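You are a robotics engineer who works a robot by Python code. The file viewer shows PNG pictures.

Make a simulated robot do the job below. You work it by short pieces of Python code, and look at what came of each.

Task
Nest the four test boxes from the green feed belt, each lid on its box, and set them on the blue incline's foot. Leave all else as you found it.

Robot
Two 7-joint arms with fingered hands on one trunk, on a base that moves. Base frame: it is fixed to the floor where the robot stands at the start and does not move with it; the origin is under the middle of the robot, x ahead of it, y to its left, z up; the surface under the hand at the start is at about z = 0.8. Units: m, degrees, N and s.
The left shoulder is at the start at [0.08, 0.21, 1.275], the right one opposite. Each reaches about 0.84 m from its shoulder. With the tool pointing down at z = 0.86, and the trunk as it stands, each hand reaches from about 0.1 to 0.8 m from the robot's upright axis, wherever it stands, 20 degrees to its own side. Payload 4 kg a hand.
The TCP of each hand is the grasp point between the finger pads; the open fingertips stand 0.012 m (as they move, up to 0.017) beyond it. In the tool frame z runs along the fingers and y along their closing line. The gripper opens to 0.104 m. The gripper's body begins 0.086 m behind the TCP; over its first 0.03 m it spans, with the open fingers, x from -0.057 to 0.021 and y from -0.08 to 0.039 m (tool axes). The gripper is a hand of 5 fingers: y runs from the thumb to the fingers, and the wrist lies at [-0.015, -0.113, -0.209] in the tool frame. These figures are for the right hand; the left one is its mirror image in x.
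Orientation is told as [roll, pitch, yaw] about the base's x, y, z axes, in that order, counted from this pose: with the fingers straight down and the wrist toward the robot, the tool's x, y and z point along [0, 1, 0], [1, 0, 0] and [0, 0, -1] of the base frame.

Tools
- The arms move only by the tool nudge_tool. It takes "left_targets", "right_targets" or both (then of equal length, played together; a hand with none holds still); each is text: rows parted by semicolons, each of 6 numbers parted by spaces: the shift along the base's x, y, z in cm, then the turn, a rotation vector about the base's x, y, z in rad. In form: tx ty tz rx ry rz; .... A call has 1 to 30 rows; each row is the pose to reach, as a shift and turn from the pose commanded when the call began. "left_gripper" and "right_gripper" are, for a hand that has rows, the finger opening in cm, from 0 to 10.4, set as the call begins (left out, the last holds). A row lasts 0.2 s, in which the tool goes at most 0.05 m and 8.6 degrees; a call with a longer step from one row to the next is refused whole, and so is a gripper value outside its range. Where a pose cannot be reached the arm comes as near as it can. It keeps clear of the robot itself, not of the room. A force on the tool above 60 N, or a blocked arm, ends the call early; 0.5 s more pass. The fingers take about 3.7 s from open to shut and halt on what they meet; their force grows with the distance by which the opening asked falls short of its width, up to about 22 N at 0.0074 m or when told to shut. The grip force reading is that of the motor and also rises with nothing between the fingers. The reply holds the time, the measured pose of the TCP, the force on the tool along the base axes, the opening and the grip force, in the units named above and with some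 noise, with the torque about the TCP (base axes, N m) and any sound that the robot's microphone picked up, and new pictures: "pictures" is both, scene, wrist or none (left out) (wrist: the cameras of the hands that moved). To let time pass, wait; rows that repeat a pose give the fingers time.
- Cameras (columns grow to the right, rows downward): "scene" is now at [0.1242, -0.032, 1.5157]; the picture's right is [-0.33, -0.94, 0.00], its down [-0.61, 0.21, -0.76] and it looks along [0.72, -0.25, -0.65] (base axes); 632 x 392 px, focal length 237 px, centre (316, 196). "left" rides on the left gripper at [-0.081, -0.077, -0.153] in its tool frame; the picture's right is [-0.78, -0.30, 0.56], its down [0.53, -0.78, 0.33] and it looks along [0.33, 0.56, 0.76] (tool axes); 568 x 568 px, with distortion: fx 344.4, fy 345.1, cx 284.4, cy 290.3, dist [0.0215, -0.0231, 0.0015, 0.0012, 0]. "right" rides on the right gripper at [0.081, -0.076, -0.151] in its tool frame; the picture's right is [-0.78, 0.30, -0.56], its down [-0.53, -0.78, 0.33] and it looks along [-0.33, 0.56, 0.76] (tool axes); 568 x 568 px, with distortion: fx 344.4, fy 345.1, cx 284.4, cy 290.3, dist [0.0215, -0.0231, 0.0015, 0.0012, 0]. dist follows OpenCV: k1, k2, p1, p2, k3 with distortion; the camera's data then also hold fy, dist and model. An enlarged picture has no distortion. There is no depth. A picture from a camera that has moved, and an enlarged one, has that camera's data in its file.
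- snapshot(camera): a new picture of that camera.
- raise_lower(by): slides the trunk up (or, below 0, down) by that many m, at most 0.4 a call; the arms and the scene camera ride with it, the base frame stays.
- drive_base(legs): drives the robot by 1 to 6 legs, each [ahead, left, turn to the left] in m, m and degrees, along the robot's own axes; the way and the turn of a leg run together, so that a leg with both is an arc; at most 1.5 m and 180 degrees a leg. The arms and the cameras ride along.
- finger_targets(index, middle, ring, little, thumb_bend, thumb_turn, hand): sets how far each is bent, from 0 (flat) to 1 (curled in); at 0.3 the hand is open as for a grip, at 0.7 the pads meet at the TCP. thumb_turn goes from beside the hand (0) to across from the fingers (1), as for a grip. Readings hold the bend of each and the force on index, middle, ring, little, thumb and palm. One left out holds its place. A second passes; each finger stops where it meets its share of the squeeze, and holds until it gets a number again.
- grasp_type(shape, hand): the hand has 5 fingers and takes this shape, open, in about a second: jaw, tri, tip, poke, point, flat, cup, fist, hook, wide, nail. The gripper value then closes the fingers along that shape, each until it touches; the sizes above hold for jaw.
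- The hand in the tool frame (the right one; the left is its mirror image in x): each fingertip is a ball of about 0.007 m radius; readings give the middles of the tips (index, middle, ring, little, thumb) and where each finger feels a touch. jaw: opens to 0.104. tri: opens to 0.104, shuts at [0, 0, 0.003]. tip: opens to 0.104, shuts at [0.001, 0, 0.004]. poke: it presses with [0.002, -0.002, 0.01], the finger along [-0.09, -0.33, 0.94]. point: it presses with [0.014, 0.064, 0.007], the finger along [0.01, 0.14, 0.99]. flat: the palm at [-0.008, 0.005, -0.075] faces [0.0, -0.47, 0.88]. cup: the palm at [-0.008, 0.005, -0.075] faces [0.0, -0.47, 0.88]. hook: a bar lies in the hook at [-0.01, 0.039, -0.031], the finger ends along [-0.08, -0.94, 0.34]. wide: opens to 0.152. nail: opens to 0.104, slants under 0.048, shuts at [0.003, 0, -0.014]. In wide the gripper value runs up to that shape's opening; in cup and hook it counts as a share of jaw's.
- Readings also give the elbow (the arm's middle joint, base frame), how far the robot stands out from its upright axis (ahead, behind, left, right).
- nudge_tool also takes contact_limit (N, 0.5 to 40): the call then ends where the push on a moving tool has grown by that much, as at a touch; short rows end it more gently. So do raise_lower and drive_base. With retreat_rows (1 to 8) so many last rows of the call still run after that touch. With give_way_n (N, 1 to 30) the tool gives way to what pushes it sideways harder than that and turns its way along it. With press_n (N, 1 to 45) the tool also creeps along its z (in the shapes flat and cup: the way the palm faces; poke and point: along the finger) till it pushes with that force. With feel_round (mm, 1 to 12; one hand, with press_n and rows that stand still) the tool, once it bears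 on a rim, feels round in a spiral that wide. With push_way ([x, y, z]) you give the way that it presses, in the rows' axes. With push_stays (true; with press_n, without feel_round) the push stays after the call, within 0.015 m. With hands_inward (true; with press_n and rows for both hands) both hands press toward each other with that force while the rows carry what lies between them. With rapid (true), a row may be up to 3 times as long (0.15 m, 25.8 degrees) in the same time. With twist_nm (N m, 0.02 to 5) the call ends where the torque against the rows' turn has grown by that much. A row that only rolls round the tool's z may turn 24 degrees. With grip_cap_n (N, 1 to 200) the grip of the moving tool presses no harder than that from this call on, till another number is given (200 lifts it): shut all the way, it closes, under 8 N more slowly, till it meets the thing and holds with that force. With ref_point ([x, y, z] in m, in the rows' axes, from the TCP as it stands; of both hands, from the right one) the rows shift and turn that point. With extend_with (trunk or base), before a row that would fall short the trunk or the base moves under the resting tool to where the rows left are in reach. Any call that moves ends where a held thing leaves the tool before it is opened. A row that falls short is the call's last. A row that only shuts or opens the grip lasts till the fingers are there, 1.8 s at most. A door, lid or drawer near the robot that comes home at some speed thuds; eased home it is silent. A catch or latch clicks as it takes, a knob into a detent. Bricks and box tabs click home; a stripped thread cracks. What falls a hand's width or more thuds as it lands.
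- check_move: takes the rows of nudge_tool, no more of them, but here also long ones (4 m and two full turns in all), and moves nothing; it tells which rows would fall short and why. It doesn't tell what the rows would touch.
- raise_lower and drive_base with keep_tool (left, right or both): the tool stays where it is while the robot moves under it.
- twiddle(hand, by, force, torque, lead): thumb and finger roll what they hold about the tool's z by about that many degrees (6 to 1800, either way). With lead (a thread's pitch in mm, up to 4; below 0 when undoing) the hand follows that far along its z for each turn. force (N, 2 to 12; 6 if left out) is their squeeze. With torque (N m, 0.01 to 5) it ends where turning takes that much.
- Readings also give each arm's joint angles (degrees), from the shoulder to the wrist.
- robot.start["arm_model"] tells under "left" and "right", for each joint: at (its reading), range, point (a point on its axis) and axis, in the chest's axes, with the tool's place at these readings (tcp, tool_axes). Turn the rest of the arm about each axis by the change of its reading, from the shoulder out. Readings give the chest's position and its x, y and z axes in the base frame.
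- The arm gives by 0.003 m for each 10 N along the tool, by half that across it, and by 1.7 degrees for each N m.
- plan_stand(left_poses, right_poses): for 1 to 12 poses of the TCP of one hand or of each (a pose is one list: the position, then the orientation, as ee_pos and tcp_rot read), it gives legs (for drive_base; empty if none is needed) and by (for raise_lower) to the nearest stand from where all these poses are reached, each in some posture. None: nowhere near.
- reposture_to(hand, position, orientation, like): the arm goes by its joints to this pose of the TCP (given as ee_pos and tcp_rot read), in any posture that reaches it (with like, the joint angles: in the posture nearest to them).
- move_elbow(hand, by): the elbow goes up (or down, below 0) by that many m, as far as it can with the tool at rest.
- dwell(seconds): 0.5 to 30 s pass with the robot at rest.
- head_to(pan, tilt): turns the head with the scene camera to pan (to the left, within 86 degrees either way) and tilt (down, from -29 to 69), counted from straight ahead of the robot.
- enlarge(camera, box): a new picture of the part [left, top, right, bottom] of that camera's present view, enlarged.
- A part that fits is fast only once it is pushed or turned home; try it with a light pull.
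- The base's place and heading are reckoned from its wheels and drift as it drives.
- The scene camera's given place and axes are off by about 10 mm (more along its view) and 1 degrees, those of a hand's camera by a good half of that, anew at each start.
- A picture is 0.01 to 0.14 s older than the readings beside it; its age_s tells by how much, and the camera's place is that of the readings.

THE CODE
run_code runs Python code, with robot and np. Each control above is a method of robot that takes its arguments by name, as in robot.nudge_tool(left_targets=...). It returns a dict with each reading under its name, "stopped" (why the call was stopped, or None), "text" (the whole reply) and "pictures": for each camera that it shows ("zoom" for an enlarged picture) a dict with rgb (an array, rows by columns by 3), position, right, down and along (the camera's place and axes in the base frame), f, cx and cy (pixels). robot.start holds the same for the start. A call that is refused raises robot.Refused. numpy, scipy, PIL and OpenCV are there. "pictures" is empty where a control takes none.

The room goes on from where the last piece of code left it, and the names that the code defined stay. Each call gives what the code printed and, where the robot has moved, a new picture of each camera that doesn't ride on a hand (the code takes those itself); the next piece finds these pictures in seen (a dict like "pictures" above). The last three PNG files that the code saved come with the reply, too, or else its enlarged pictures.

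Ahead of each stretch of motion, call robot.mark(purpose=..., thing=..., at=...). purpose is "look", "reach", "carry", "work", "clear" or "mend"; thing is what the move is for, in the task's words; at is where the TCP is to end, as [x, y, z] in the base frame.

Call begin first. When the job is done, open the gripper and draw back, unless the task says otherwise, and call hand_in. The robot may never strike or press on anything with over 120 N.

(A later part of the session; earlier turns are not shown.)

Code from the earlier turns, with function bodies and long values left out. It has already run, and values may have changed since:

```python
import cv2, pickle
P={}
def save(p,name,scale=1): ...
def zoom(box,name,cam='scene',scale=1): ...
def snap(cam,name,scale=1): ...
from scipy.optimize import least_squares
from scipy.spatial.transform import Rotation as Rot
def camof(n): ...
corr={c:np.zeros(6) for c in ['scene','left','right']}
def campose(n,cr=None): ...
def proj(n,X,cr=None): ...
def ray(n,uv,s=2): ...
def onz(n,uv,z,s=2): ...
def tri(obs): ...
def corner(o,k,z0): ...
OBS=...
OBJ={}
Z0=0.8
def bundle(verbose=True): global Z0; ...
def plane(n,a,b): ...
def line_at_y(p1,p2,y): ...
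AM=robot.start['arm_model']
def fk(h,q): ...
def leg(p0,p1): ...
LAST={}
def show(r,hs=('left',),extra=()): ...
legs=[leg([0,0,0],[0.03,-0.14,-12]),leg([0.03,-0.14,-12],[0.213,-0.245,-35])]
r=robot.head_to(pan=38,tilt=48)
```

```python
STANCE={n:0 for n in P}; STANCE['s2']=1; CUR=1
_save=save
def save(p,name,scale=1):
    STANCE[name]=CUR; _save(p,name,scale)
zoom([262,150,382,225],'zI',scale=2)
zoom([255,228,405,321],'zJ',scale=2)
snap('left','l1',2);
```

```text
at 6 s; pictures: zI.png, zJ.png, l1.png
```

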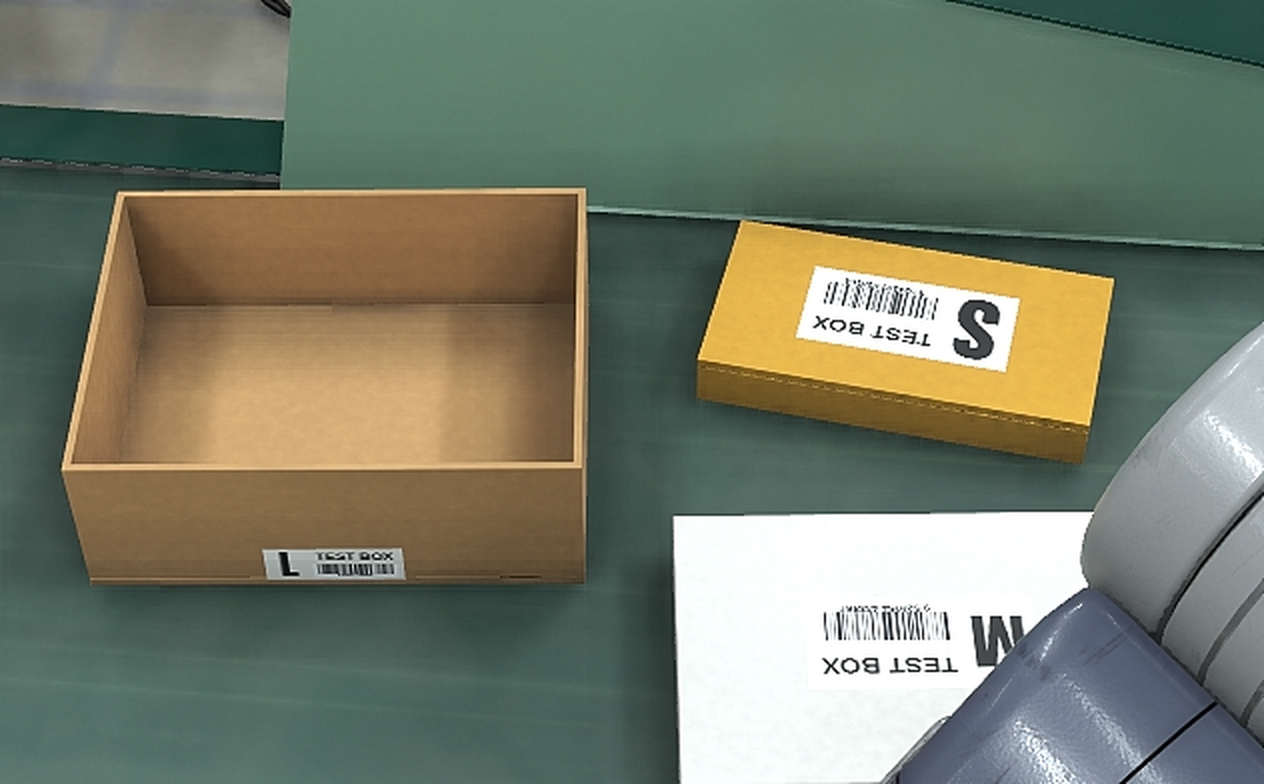

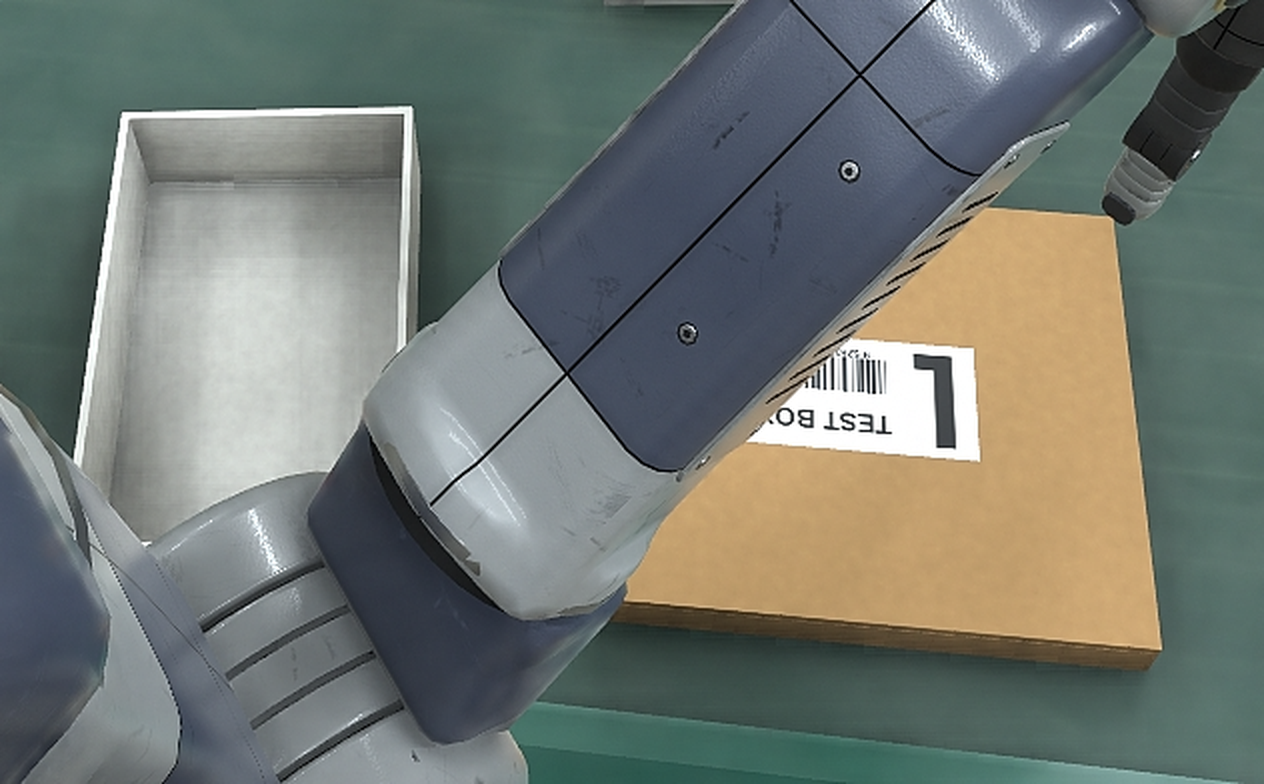

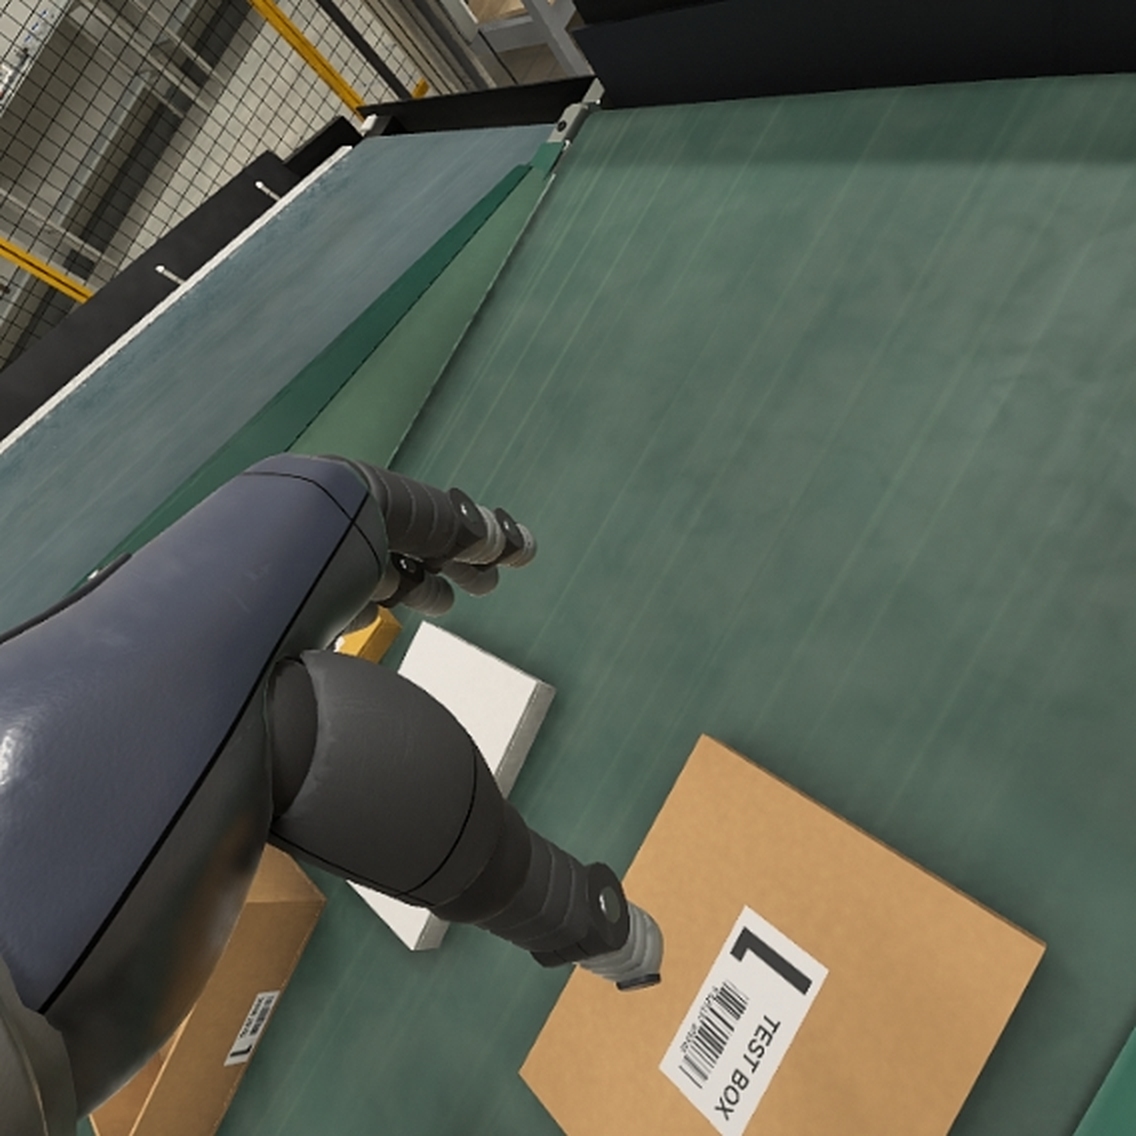

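```python
R0=np.array([[0,1,0],[1,0,0],[0,0,-1.]]).T
def toolR(rpy): return Rot.from_euler('xyz',rpy,degrees=True).as_matrix()@R0
def tips(r,h): return np.array(r[h+'_ee_pos'])+np.array(r[h+'_fingertips'])@toolR(r[h+'_tcp_rot']).T
SOFF={0:np.zeros(3),1:np.zeros(3)}; GOFF={}
def gkey(n): return (camof(n),)+tuple(np.round(P[n]['position'],3))
def campose(n,cr=None):
    p=P[n]; C,S,G=cr or (corr,SOFF,GOFF); c=C[camof(n)]+G.get(gkey(n),0)
    if '_R' not in p:
        R=np.array([p['right'],p['down'],p['along']]).T; u,s,vt=np.linalg.svd(R); p['_R']=u@vt
    R=p['_R']; o=np.array(p['position'])+R@c[:3]; R=R@cv2.Rodrigues(c[3:].copy())[0]
    s=S[STANCE[n]]; cs,sn=np.cos(s[2]),np.sin(s[2]); Z=np.array([[cs,-sn,0],[sn,cs,0],[0,0,1]])
    return Z@o+[s[0],s[1],0],Z@R
DIM={k:OBJ[k][3:].copy() for k in OBJ}
POSE={k:np.r_[OBJ[k][:3],0,0,0] for k in OBJ}   # x,y,yaw,dz,roll,pitch
FREE=set()
def corners(pose,dim,keys,z0=None):
    z0=Z0 if z0 is None else z0
    L=np.array([[dim[0]/2*(1 if k[1]=='F' else -1),dim[1]/2*(1 if k[2]=='L' else -1),dim[2]*(k[0]=='t')] for k in keys])
    return L@Rot.from_euler('xyz',[pose[4],pose[5],pose[2]]).as_matrix().T+[pose[0],pose[1],z0+pose[3]]
def dimof(k,D=None):
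    b=k.split('_')[0]; d=(D or DIM)[b]
    return d[[1,0,2]] if ('_' in k and b in('M','S')) else d
OBS['L']['zI']=dict(tFL=(118,192),tFR=(586,187),tNR=(583,468),tNL=(62,470),bNL=(91,586),bNR=(585,584))
OBS['Sl']['zI']=dict(tFL=(742,220),tFR=(1114,279),tNR=(1089,423),tNL=(697,359),bNL=(697,399),bNR=(1082,464))
OBS['Ml']['zI']=dict(tFL=(673,517))
OBS['M']['zJ']=dict(tFL=(121,113),tFR=(413,106))
OBS['Ll']['zJ']=dict(tNR=(1162,649),bNR=(1148,670))
OBS['Ll']['l1']=dict(tFR=(702,735),tNR=(1046,947),tFL=(520,1073))
OBS['Ml']['l1']=dict(tFR=(422,621),tNR=(538,682),bNR=(556,690),tNL=(414,950),bNL=(437,948))
OBS['L']['l1']=dict(bNR=(326,901))
FIX=[('lA',uv,X) for uv,X in zip([(275,458),(198,516),(106,559)],tips(robot.start,'left'))]+[('rC',uv,X) for uv,X in zip([(526,459),(621,529),(729,580)],tips(robot.start,'right'))]
PTS={'bolt':([('zH',(170,481)),('lC',(704,1027))],.012),'pc':([('zH',(126,507)),('lC',(666,1124))],.005),
 'pin1':([('zD',(522,90)),('rD',(823,338)),('l1',(160,270))],None),'pin2':([('zD',(662,113)),('rD',(874,528)),('l1',(259,185))],None),
 'scr':([('zD',(968,347)),('rD',(909,1021)),('l1',(562,126))],None)}
PX={k:tri([(n,uv,2) for n,uv in v[0]])[0] for k,v in PTS.items()}
def bundle(verbose=True):
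    global Z0
    V={}
    for k in DIM: V['D',k]=DIM[k]
    for k in OBS: V['P',k]=POSE[k] if k in FREE else POSE[k][:3]
    for c in corr: V['C',c]=corr[c]
    for s in SOFF:
        if s!=CUR: V['S',s]=SOFF[s]
    for g in {gkey(n) for v in OBS.values() for n in v}: V['G',g]=GOFF.get(g,np.zeros(6))
    for k in PTS: V['X',k]=PX[k]
    V['Z',0]=np.array([Z0])
    idx={};i=0
    for k,v in V.items(): idx[k]=slice(i,i+len(v)); i+=len(v)
    def un(x):
        U={t:{} for t in 'DPCSGXZ'}
        for (t,k),s in idx.items(): U[t][k]=x[s]
        for k in U['P']:
            if k not in FREE: U['P'][k]=np.r_[U['P'][k],POSE[k][3:]]
        U['S'][CUR]=np.zeros(3); return U
    def res(x,lab=None):
        U=un(x); cr=(U['C'],U['S'],U['G']); z0=U['Z'][0][0]; r=[]
        for k,v in OBS.items():
            for n,d in v.items():
                e=proj(n,corners(U['P'][k],dimof(k,U['D']),d,z0),cr)*2-np.array(list(d.values())); r.append(e.ravel()/1.2)
                if lab is not None and np.abs(e).max()>2.4: lab.append((k,n,e.round(1).tolist()))
        for n,uv,X in FIX:
            e=proj(n,X,(U['C'],{s:np.zeros(3) for s in SOFF},{}))[0]*2-uv; r.append(e/6)
            if lab is not None: lab.append(('tip',n,e.round(1).tolist()))
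        for k,(ob,z) in PTS.items():
            for n,uv in ob: r.append((proj(n,U['X'][k],cr)[0]*2-uv)/1.2)
            if z is not None: r.append([(U['X'][k][2]-z)/.004])
        for c,v in U['C'].items():
            s=1 if c=='scene' else .55; r+= [v[:3]/(.008*s),v[3:]/(np.radians(.9)*s)]
        for v in U['G'].values(): r+=[v[:3]/.0006,v[3:]/np.radians(.08)]
        for v in U['S'].values(): r.append(v/[.03,.03,.03])
        for z,s in ZMEAS: r.append([(z0-z)/s])
        return np.concatenate(r)
    s=least_squares(res,np.concatenate(list(V.values())),loss='soft_l1',f_scale=2,x_scale=.001,max_nfev=25); U=un(s.x)
    DIM.update(U['D']);POSE.update(U['P']);corr.update(U['C']);SOFF.update(U['S']);GOFF.update(U['G']);PX.update(U['X']);Z0=U['Z'][0][0]
    sd=un(np.sqrt(np.diag(np.linalg.pinv(s.jac.T@s.jac))))
    if verbose:
        lab=[];res(s.x,lab);print(lab)
        for k in OBS: p=POSE[k];print(k,p[[0,1,3]],np.degrees(p[[4,5,2]]).round(2),dimof(k),'sd',sd['P'][k][:3],sd['D'][k.split('_')[0]])
        for c in corr: print(c,corr[c][:3],np.degrees(corr[c][3:]),sd['C'][c][:3])
        print('z0',Z0,sd['Z'][0],SOFF)
ZMEAS=[(.8,.02)]
import time;t=time.time();bundle();print(time.time()-t)
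```

```text
[('Ml', 'zA', [[0.1, 0.2], [0.0, -0.1], [-0.2, 0.5], [-0.5, 1.2], [-2.9, -0.8], [0.5, -0.7]]), ('Ll', 'rC', [[-1.7, 0.9], [3.4, -0.9], [-1.4, 1.0], [0.7, -1.2]]), ('tip', 'lA', [1.5, 3.0]), ('tip', 'lA', [0.4, 1.6]), ('tip', 'lA', [-1.6, -0.5]), ('tip', 'rC', [0.9, -2.8]), ('tip', 'rC', [-1.7, -1.6]), ('tip', 'rC', [3.4, 6.2])]
L [ 0.9633 -0.1349  0.    ] [0.   0.   1.51] [0.1444 0.1801 0.0622] sd [0.0035 0.002  0.0029] [0.0011 0.0011 0.0004]
Sl [ 1.0102 -0.3483  0.    ] [  0.     0.   -12.35] [0.0803 0.1485 0.0215] sd [0.0038 0.0014 0.0034] [0.0007 0.0009 0.0004]
Ml [ 0.8521 -0.3453  0.    ] [0.   0.   1.95] [0.1172 0.1688 0.0208] sd [0.0029 0.0011 0.0031] [0.0009 0.001  0.0004]
M [ 0.627 -0.142  0.   ] [0.   0.   2.82] [0.1601 0.1082 0.0508] sd [0.0018 0.0017 0.0027] [0.001  0.0007 0.0004]
Ll [ 0.6165 -0.3531  0.    ] [ 0.    0.   -3.16] [0.1528 0.1885 0.021 ] sd [0.0016 0.0009 0.0027] [0.001  0.0012 0.0004]
XS [0.6198 0.0229 0.    ] [  0.     0.   -25.02] [0.0414 0.1258 0.0316] sd [0.0019 0.0026 0.0029] [0.0003 0.0008 0.0003]
S [0.7137 0.1953 0.    ] [ 0.   0.  -4.2] [0.1395 0.0721 0.0402] sd [0.0025 0.0036 0.0034] [0.0009 0.0005 0.0005]
scene [0.0007 0.004  0.0085] [-0.2357 -1.0649  0.5987] [0.0014 0.0016 0.0021]
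left [ 0.003   0.0003 -0.0031] [0.1081 0.7886 0.3794] [0.0007 0.0007 0.0016]
right [-0.0026  0.0005 -0.014 ] [-0.2095  0.4693 -0.5458] [0.0006 0.0006 0.0017]
z0 0.7973087931206428 [0.0028] {0: array([ 0.0013,  0.0027, -0.0127]), 1: array([0., 0., 0.])}
3.43550968170166
at 6 s; pictures: none, as the robot has not moved
```

```python
from scipy.spatial.transform import Slerp
CMD={}
def sync(r):
    for h in('left','right'): CMD[h]=(np.array(r[h+'_ee_pos'],float),toolR(r[h+'_tcp_rot']))
def asR(o): return o if np.shape(o)==(3,3) else toolR(o)
def dense(h,wps,blend):
    ps=[CMD[h][0]]+[np.array(w[0],float) for w in wps]; Rs=[CMD[h][1]]
    for w in wps: Rs.append(Rs[-1] if w[1] is None else asR(w[1]))
    rv=[Rot.from_matrix(R@Rs[0].T).as_rotvec() for R in Rs]
    return np.c_[np.array(ps)-ps[0],np.array(rv)]
def mkrows(W,step,astep,blend=1):
    K={h:dense(h,w,blend) for h,w in W.items()}; X=np.hstack(list(K.values()))
    d=np.max([np.maximum(np.linalg.norm(np.diff(k[:,:3],axis=0),axis=1)/step,np.degrees(np.linalg.norm(np.diff(k[:,3:],axis=0),axis=1))/astep) for k in K.values()],0)
    s=np.r_[0,np.cumsum(np.maximum(d,1e-6))]; n=int(np.ceil(s[-1]-1e-3)); n=max(n,1)
    u=np.linspace(0,s[-1],n+1); Y=np.array([np.interp(u,s,X[:,j]) for j in range(X.shape[1])]).T
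    if blend and n>2:
        Y=np.vstack([Y[:1],Y,Y[-1:],Y[-1:]]); Y=.25*Y[:-2]+.5*Y[1:-1]+.25*Y[2:]
    else: Y=Y[1:]
    return {h:Y[:,6*i:6*i+6] for i,h in enumerate(K)}
def txt(Y): return '; '.join('%.3f %.3f %.3f %.5f %.5f %.5f'%(*(y[:3]*100),*y[3:]) for y in Y)
def go(left=None,right=None,step=.035,astep=6.5,check=False,quiet=False,blend=1,**kw):
    W={h:w for h,w in(('left',left),('right',right)) if w}
    rows=mkrows(W,step,astep,blend); a={h+'_targets':txt(Y) for h,Y in rows.items()}
    if check: print(len(list(rows.values())[0]),robot.check_move(**a)['text']); return
    r=robot.nudge_tool(**a,**kw)
    for h,Y in rows.items():
        CMD[h]=(CMD[h][0]+Y[-1,:3],Rot.from_rotvec(Y[-1,3:]).as_matrix()@CMD[h][1])
        if r['stopped'] or 'press_n' in kw: CMD[h]=(np.array(r[h+'_ee_pos'],float),CMD[h][1])
    if not quiet: show(r,tuple(W))
    else: LAST.update({k:v for k,v in r.items() if k!='pictures'})
    return r
def grip(h,cm,n=1,**kw):
    r=robot.nudge_tool(**{h+'_targets':'; '.join(['0 0 0 0 0 0']*n),h+'_gripper':cm},**kw); show(r,(h,)); return r
pM=POSE['M']; yawM=np.degrees(pM[2])-90
robot.mark(purpose='reach',thing='test box M',at=[pM[0],pM[1],Z0+.047])
r=robot.raise_lower(by=-0.06)
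r=robot.grasp_type(shape='wide',hand='left'); show(r); sync(r)
w=[([pM[0],pM[1],Z0+.095],[0,0,yawM])]
go(left=w,check=True)
```

```text
t 8.2 stopped None base [0.2037, -0.2427, -35.9] chest [0.2063, -0.2447, 1.215]
left {'ee_pos': [0.6518, -0.4449, 0.9334], 'tcp_rot': [-0.1, 0.0, -36.1], 'ft_force': [0.1, 0.5, 0.4], 'wrist_torque': [0.01, 0.0, 0.03], 'finger_gap': 0.1511, 'finger_force': 0.1, 'shape': 'wide', 'bend': [0.15, 0.17, 0.14, 0.05, 0.0, 1.0], 'finger forces': [0.0, 0.0, 0.0, 0.1, 0.0, 0.0], 'fingertips': [[-0.0056, 0.0816, -0.0136], [0.0107, 0.081, -0.0126], [0.0278, 0.0821, -0.0154], [0.0449, 0.0737, -0.0325], [-0.0002, -0.0831, -0.0138]], 'joint angles': [-12.2, 21.7, -7.3, 110.4, -9.2, -96.7, 15.9], 'elbow': [0.4569, -0.1886, 0.9296]}
11 every row is in reach
left fingertips at the last pose, as now bent (base frame): [[0.625, -0.224, 0.907], [0.642, -0.222, 0.905], [0.659, -0.222, 0.908], [0.676, -0.213, 0.926], [0.623, -0.059, 0.907]]
at 8 s; pictures: scene
```

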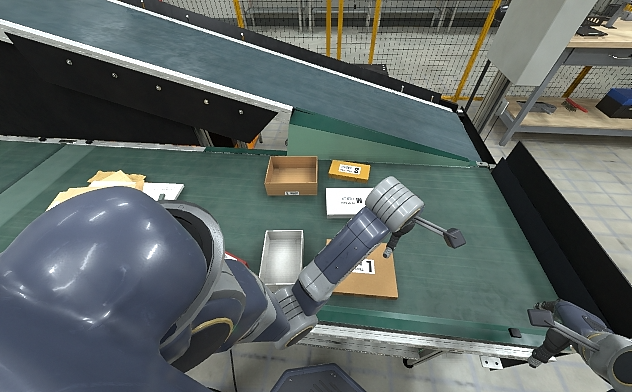

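```python
r=go(left=w,left_gripper=12.8)
snap('left','l2',2); snap('scene','s3',2)
def overlay(n,keys,scale=2,name=None):
    im=cv2.resize(P[n]['rgb'],None,fx=scale,fy=scale,interpolation=cv2.INTER_LANCZOS4).copy()
    for k in keys:
        ks=[a+b+c for a in 'tb' for b in 'FN' for c in 'LR']
        uv=proj(n,corners(POSE[k],dimof(k),ks))*scale
        print(n,k,{a:tuple(np.round(u).astype(int).tolist()) for a,u in zip(ks,uv) if 0<u[0]<im.shape[1] and 0<u[1]<im.shape[0]})
overlay('l2',['M','Ll','Ml','XS'])
zoom([230,200,350,300],'zK',scale=2);
```

```text
t 13.8 stopped None base [0.2037, -0.2427, -35.9] chest [0.2059, -0.2421, 1.2149]
left {'ee_pos': [0.6274, -0.142, 0.8922], 'tcp_rot': [0.2, -0.1, -87.2], 'ft_force': [0.3, 0.2, 0.3], 'wrist_torque': [0.0, 0.05, 0.0], 'finger_gap': 0.1276, 'finger_force': 0.0, 'shape': 'wide', 'bend': [0.24, 0.23, 0.22, 0.14, 0.0, 1.0], 'finger forces': [0.0, 0.0, 0.0, 0.1, 0.0, 0.0], 'fingertips': [[-0.0057, 0.0696, -0.0039], [0.0114, 0.0714, -0.0033], [0.028, 0.0717, -0.0077], [0.0427, 0.0691, -0.0282], [-0.0003, -0.0719, -0.0049]], 'joint angles': [106.8, 97.4, -124.1, 116.2, 125.0, -34.7, -73.6], 'elbow': [0.4732, 0.1656, 1.2656], "joints allow a turn about the tool's z of": [180.0, -10.0]}
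l2 M {'tFL': (485, 1019), 'tFR': (420, 713), 'tNL': (983, 791), 'tNR': (768, 476), 'bFL': (574, 998), 'bFR': (500, 733), 'bNL': (999, 809), 'bNR': (812, 535)}
l2 Ll {'tFL': (459, 580), 'tFR': (416, 331), 'tNL': (744, 404), 'tNR': (620, 162), 'bFL': (487, 594), 'bFR': (439, 351), 'bNL': (762, 431), 'bNR': (638, 191)}
l2 Ml {'tFL': (197, 767), 'tFR': (198, 549), 'tNL': (331, 669), 'tNR': (304, 453), 'bFL': (230, 772), 'bFR': (225, 559), 'bNL': (362, 678), 'bNR': (330, 467)}
l2 XS {'tFR': (838, 1091), 'bFR': (866, 1066), 'bNR': (1035, 1105)}
at 14 s; pictures: scene, l2.png, s3.png, zK.png
```

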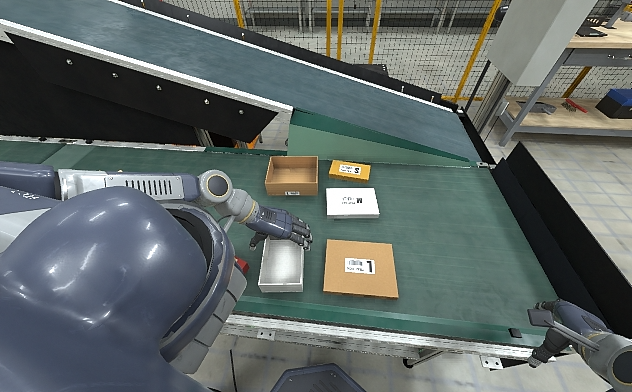

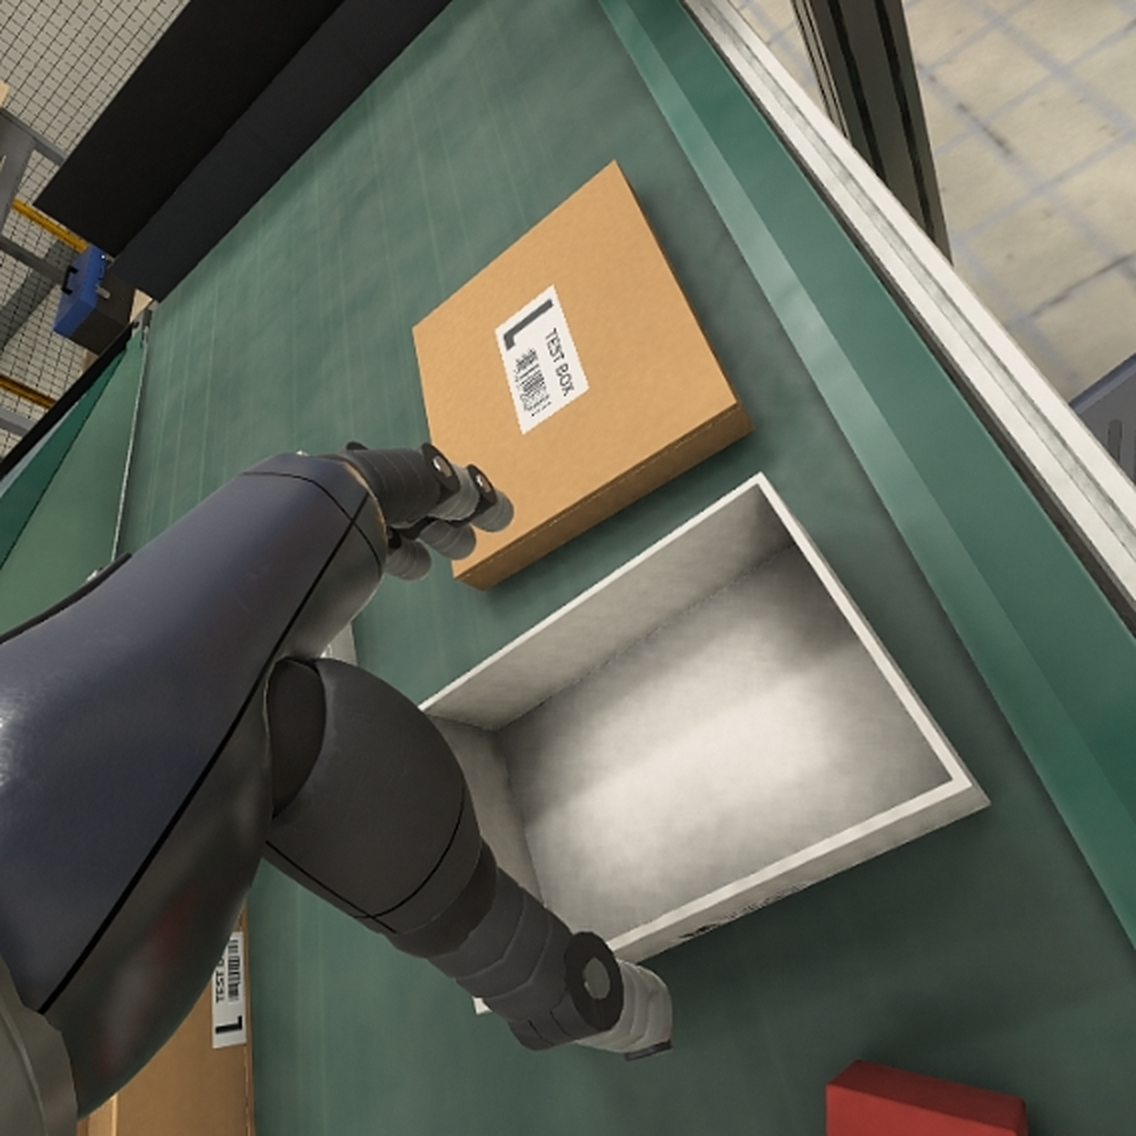

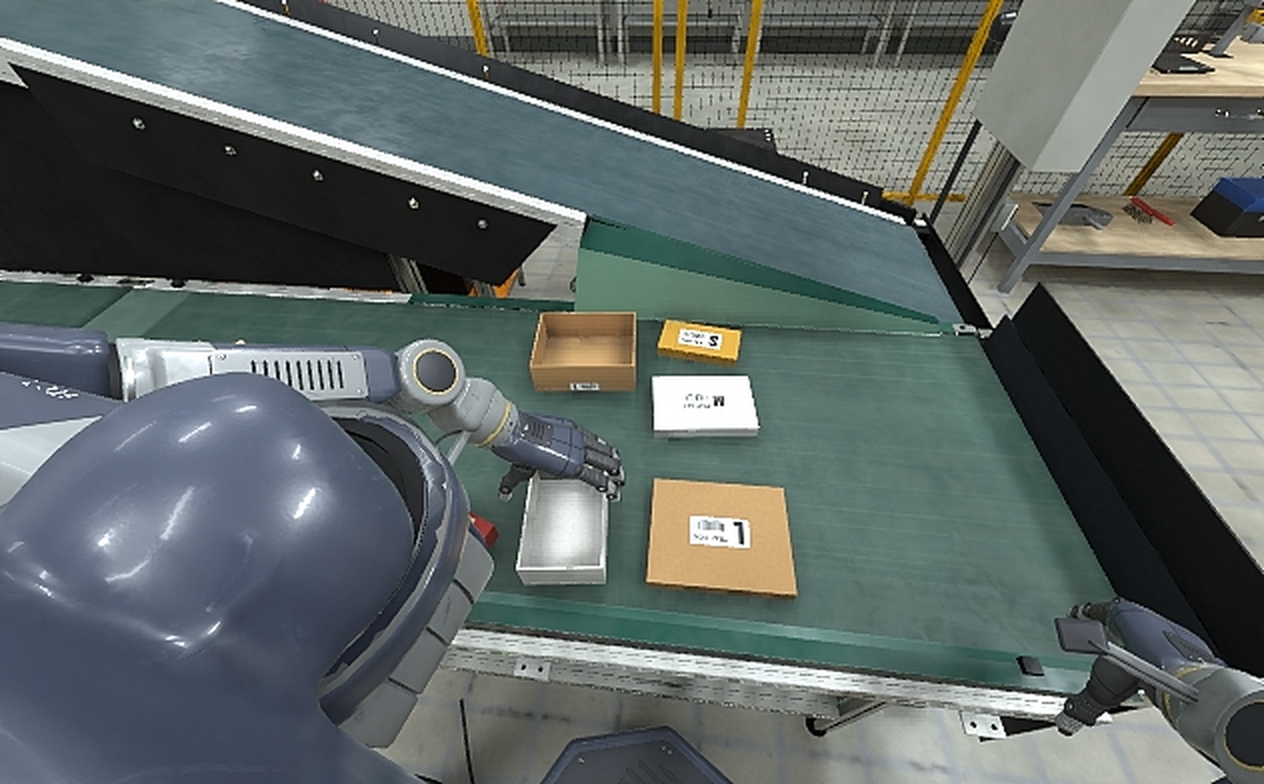

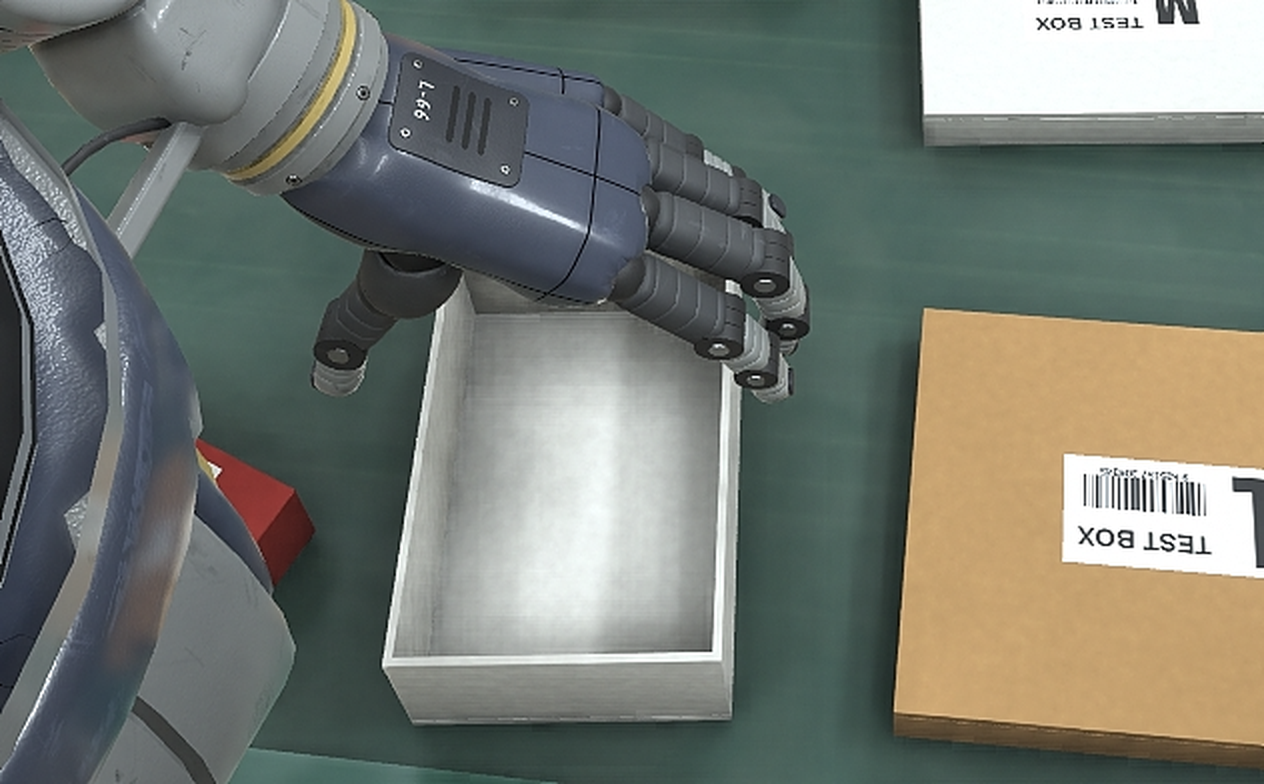

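```python
OBS['M']['l2']=dict(tFL=(476,1014),tNL=(973,785),tNR=(760,472),bNL=(990,804))
OBS['Ll']['l2']=dict(tFL=(453,577),tFR=(412,329),tNL=(737,401),tNR=(614,160),bFL=(482,591),bNL=(755,428))
OBS['XS']['l2']=dict(tFR=(827,1085),bFR=(856,1060),bNR=(1024,1101))
OBS['M']['zK']=dict(tNL=(383,666),tNR=(722,659),bNL=(412,724),bNR=(731,719))
OBS['Ll']['zK']=dict(tFL=(924,309),tNL=(894,711),bNL=(893,737))
OBS['Ml']['zK']=dict(tNL=(924,114),bNL=(923,146))
OBS['XS']['zK']=dict(tFR=(292,486),bFR=(316,531))
OBS['Ll']['rC']['tNL']=(344,698)
bundle()
```

```text
[('Ml', 'zA', [[0.1, 0.2], [0.1, 0.0], [-0.2, 0.6], [-0.6, 1.1], [-2.9, -0.6], [0.5, -0.3]]), ('XS', 'lA', [[0.5, -0.4], [0.1, 0.1], [-0.7, -2.4], [-0.1, -0.5], [-0.8, -0.2], [0.4, 0.2]]), ('XS', 'rA', [[-1.3, 2.5], [1.4, -1.2], [1.0, -0.9], [-1.3, -0.6], [-0.3, -0.2]]), ('XS', 'zK', [[1.9, 4.4], [-1.5, -0.9]]), ('tip', 'lA', [-0.2, 4.1]), ('tip', 'lA', [-1.2, 2.7]), ('tip', 'lA', [-3.1, 0.7]), ('tip', 'rC', [0.5, -2.3]), ('tip', 'rC', [-2.2, -1.4]), ('tip', 'rC', [2.7, 6.2])]
L [ 0.9623 -0.137   0.    ] [0.   0.   1.43] [0.144  0.1794 0.062 ] sd [0.0015 0.001  0.0026] [0.0007 0.0005 0.0003]
Sl [ 1.0089 -0.3496  0.    ] [  0.     0.   -12.44] [0.0801 0.148  0.0214] sd [0.0017 0.001  0.0031] [0.0006 0.0005 0.0003]
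Ml [ 0.8511 -0.3463  0.    ] [0.   0.   1.86] [0.1167 0.168  0.0208] sd [0.0012 0.0008 0.0028] [0.0006 0.0005 0.0003]
M [ 0.6271 -0.1435  0.    ] [0.   0.   2.73] [0.1596 0.1077 0.0506] sd [0.0008 0.0007 0.0023] [0.0005 0.0003 0.0003]
Ll [ 0.6163 -0.3537  0.    ] [ 0.    0.   -3.23] [0.1518 0.1875 0.0213] sd [0.0008 0.0008 0.0023] [0.0005 0.0005 0.0003]
XS [0.6202 0.0207 0.    ] [  0.     0.   -25.09] [0.0412 0.1252 0.0315] sd [0.0009 0.0009 0.0025] [0.0002 0.0004 0.0003]
S [0.7139 0.1922 0.    ] [ 0.    0.   -4.24] [0.1391 0.0718 0.04  ] sd [0.0013 0.0013 0.0032] [0.0006 0.0004 0.0004]
scene [0.0005 0.0047 0.01  ] [-0.1821 -1.0149  0.6352] [0.0012 0.0013 0.0016]
left [ 0.0033  0.0005 -0.0033] [0.1921 0.7883 0.4005] [0.0006 0.0006 0.001 ]
right [-0.0028  0.0005 -0.0145] [-0.2075  0.5095 -0.4736] [0.0006 0.0006 0.0013]
z0 0.7993177611222272 [0.0012] {0: array([ 0.0024,  0.0013, -0.0129]), 1: array([0., 0., 0.])}
at 14 s; pictures: none, as the robot has not moved
```

```python
ZMEAS=[(.8,.002)]
pM=POSE['M']; yawM=np.degrees(pM[2])-90
r=go(left=[([pM[0]-.002,pM[1],0.8435],[0,0,yawM])],step=.015,left_gripper=12.2)
r=grip('left',10.0,n=3,grip_cap_n=12)
snap('left','l3',2); zoom([230,200,350,300],'zL',scale=2);
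```

```text
t 15.3 stopped None base [0.2037, -0.2427, -35.9] chest [0.207, -0.2426, 1.2142]
left {'ee_pos': [0.6248, -0.1433, 0.8437], 'tcp_rot': [0.2, -0.1, -87.2], 'ft_force': [-0.1, -0.7, 0.3], 'wrist_torque': [-0.03, -0.03, 0.0], 'finger_gap': 0.1223, 'finger_force': 0.0, 'shape': 'wide', 'bend': [0.26, 0.25, 0.24, 0.2, 0.0, 0.98], 'finger forces': [0.0, 0.1, 0.1, 0.0, 0.1, 0.0], 'fingertips': [[-0.006, 0.067, -0.0022], [0.0107, 0.0679, -0.0007], [0.0283, 0.0691, -0.0047], [0.0435, 0.0647, -0.0264], [0.0, -0.0674, -0.0034]], 'joint angles': [104.8, 91.0, -130.7, 112.1, 120.8, -30.4, -75.8], 'elbow': [0.485, 0.1645, 1.2349], "joints allow a turn about the tool's z of": [200.0, -20.0]}
t 16.9 stopped None base [0.2036, -0.2427, -35.9] chest [0.2068, -0.2424, 1.2142]
Traceback (most recent call last):
  File "code18", line 4, in <module>
    r=grip('left',10.0,n=3,grip_cap_n=12)
  File "code15", line 34, in grip
    r=robot.nudge_tool(**{h+'_targets':'; '.join(['0 0 0 0 0 0']*n),h+'_gripper':cm},**kw); show(r,(h,)); return r
                                                                                            ~~~~^^^^^^^^
  File "code12", line 10, in show
    print(h,{k[len(h)+1:]:(np.array(v).tolist() if not isinstance(v,str) else v) for k,v in r.items() if k.startswith(h)})
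                           ~~~~~~~~^^^
ValueError: setting an array element with a sequence. The requested array has an inhomogeneous shape after 1 dimensions. The detected shape was (5,) + inhomogeneous part.
at 17 s; pictures: scene
```

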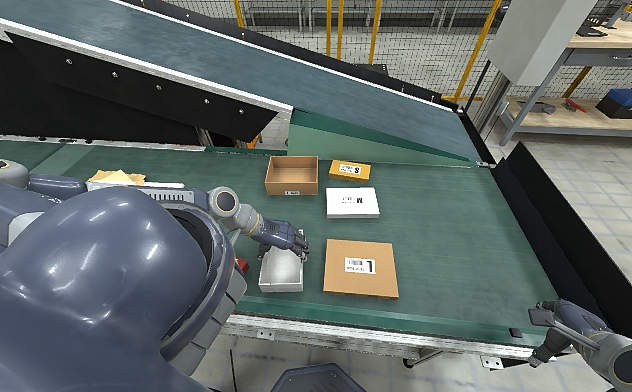

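```python
def show(r,hs=('left',),extra=()):
    LAST.update({k:v for k,v in r.items() if k!='pictures'})
    print('t',r.get('clock'),'stopped',r['stopped'],'base',r.get('robot x, y, heading'),'chest',r.get('chest position'))
    for h in hs: print(h,{k[len(h)+1:]:v for k,v in r.items() if k.startswith(h)})
    for k,v in r.items():
        if k not in robot.start and not k.startswith(('left','right')): print(k,v)
r=robot.snapshot(camera='left'); show(r); save(r['pictures']['left'],'l3',2); zoom([230,200,350,300],'zL',scale=2);
```

```text
t None stopped None base None chest None
left {}
taken
at 17 s; pictures: l3.png, zL.png
```

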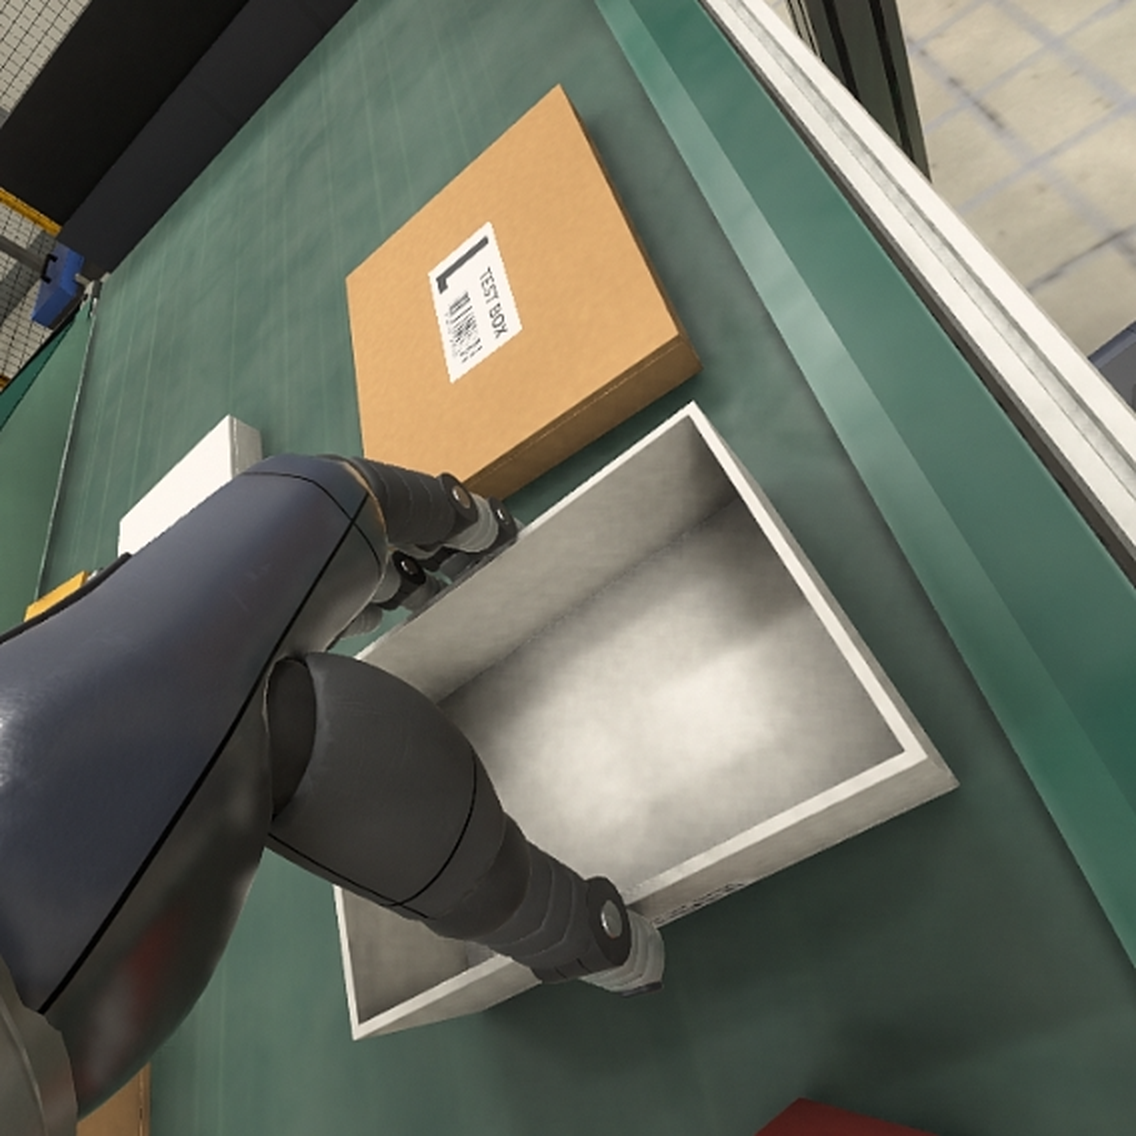

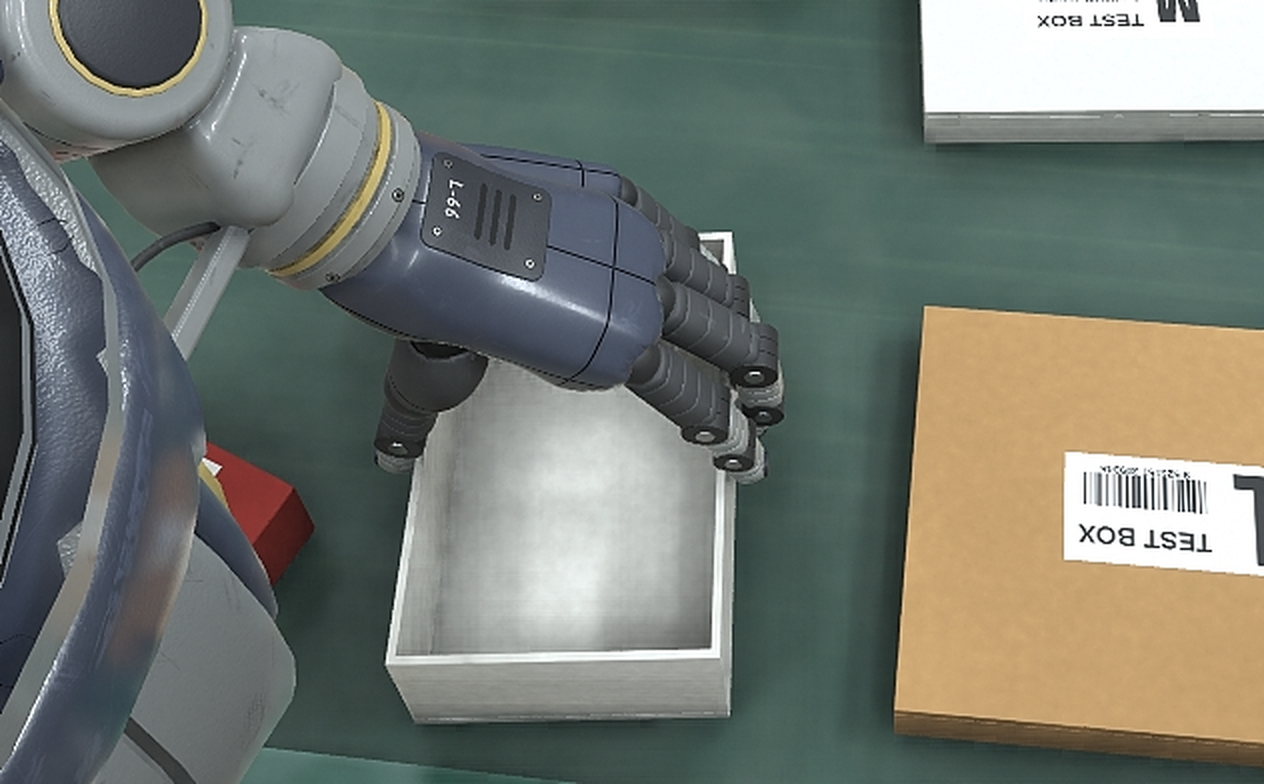

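```python
print({k:v for k,v in LAST.items() if k.startswith('left')})
assert LAST['left_finger forces'][4]>4
pL=POSE['L']; yawL=np.degrees(pL[2]); p=CMD['left'][0]
robot.mark(purpose='carry',thing='test box M',at=[pL[0],pL[1],0.847])
w=[(p+[0,0,.04],None),([.78,-.14,.922],[0,0,-40]),([pL[0],pL[1]-.002,.922],[0,0,yawL])]
go(left=w,check=True)
r=go(left=w)
snap('left','l4',2); zoom([232,110,352,210],'zM',scale=2);
```

```text
{'left_ee_pos': [0.6247, -0.1417, 0.8438], 'left_tcp_rot': [0.0, 0.3, -87.2], 'left_ft_force': [-0.8, 1.0, 3.5], 'left_wrist_torque': [0.16, 0.03, -0.02], 'left_finger_gap': 0.1048, 'left_finger_force': 11.8, 'left_shape': 'wide', 'left_bend': [0.31, 0.3, 0.31, 0.33, 0.34, 0.97], 'left_finger forces': [6.1, 1.4, 1.8, 0.1, 11.6, 0.0], 'left_fingertips': [[-0.0064, 0.0597, 0.0024], [0.0111, 0.0585, 0.0033], [0.0277, 0.0582, -0.0002], [0.0426, 0.0551, -0.0182], [-0.0001, -0.0609, 0.0009]], 'left_joint angles': [104.1, 91.5, -130.7, 112.1, 120.6, -30.2, -74.9], 'left_elbow': [0.4884, 0.1646, 1.2333], "left joints allow a turn about the tool's z of": [200.0, -20.0], 'left_mean force': [0.11, 0.52, 1.0], 'left_touch': [[-0.0075, 0.0528, -0.0078], [0.0106, 0.0535, 0.002], [0.028, 0.053, 0.0005], None, [-0.0009, -0.0522, -0.008]]}
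17 left hand would fall short: row 6 (row 6: the arm would meet the robot's body; short by 0.009 m and 3.0 degrees; another posture of the arm reaches the last pose; with extend_with the robot looks for a place from which the rows are in reach)
left fingertips at the last pose, as now bent (base frame): [[1.023, -0.143, 0.921], [1.021, -0.126, 0.92], [1.02, -0.109, 0.923], [1.016, -0.094, 0.941], [0.902, -0.14, 0.922]]
t 18.6 stopped None base [0.2037, -0.2427, -35.9] chest [0.2068, -0.2422, 1.2147]
left {'ee_pos': [0.6973, -0.1417, 0.9023], 'tcp_rot': [-0.3, -0.1, -65.4], 'ft_force': [0.9, 0.4, -0.5], 'wrist_torque': [0.0, 0.0, 0.02], 'finger_gap': 0.1005, 'finger_force': 3.7, 'shape': 'wide', 'bend': [0.31, 0.3, 0.31, 0.33, 0.35, 0.97], 'finger forces': [4.1, 1.1, 1.1, 0.0, 6.4, 0.0], 'fingertips': [[-0.0047, 0.0603, 0.0008], [0.0111, 0.0585, 0.0033], [0.0281, 0.0594, -0.0001], [0.0426, 0.0551, -0.0182], [-0.0004, -0.0599, 0.0017]], 'touch': [[-0.0057, 0.0539, -0.0075], [0.0106, 0.0521, 0.0022], [0.0282, 0.0527, -0.0002], None, [-0.0016, -0.0523, -0.0066]], 'joint angles': [99.6, 103.7, -125.9, 112.2, 128.6, -21.0, -53.6], 'elbow': [0.5055, 0.1445, 1.2951], 'hand out of reach, approached as far as the arm can': "row 6 (row 6: the arm would meet the robot's body; short by 0.009 m and 3.0 degrees)", "joints allow a turn about the tool's z of": [170.0, 0.0]}
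at 19 s; pictures: scene, l4.png, zM.png
```

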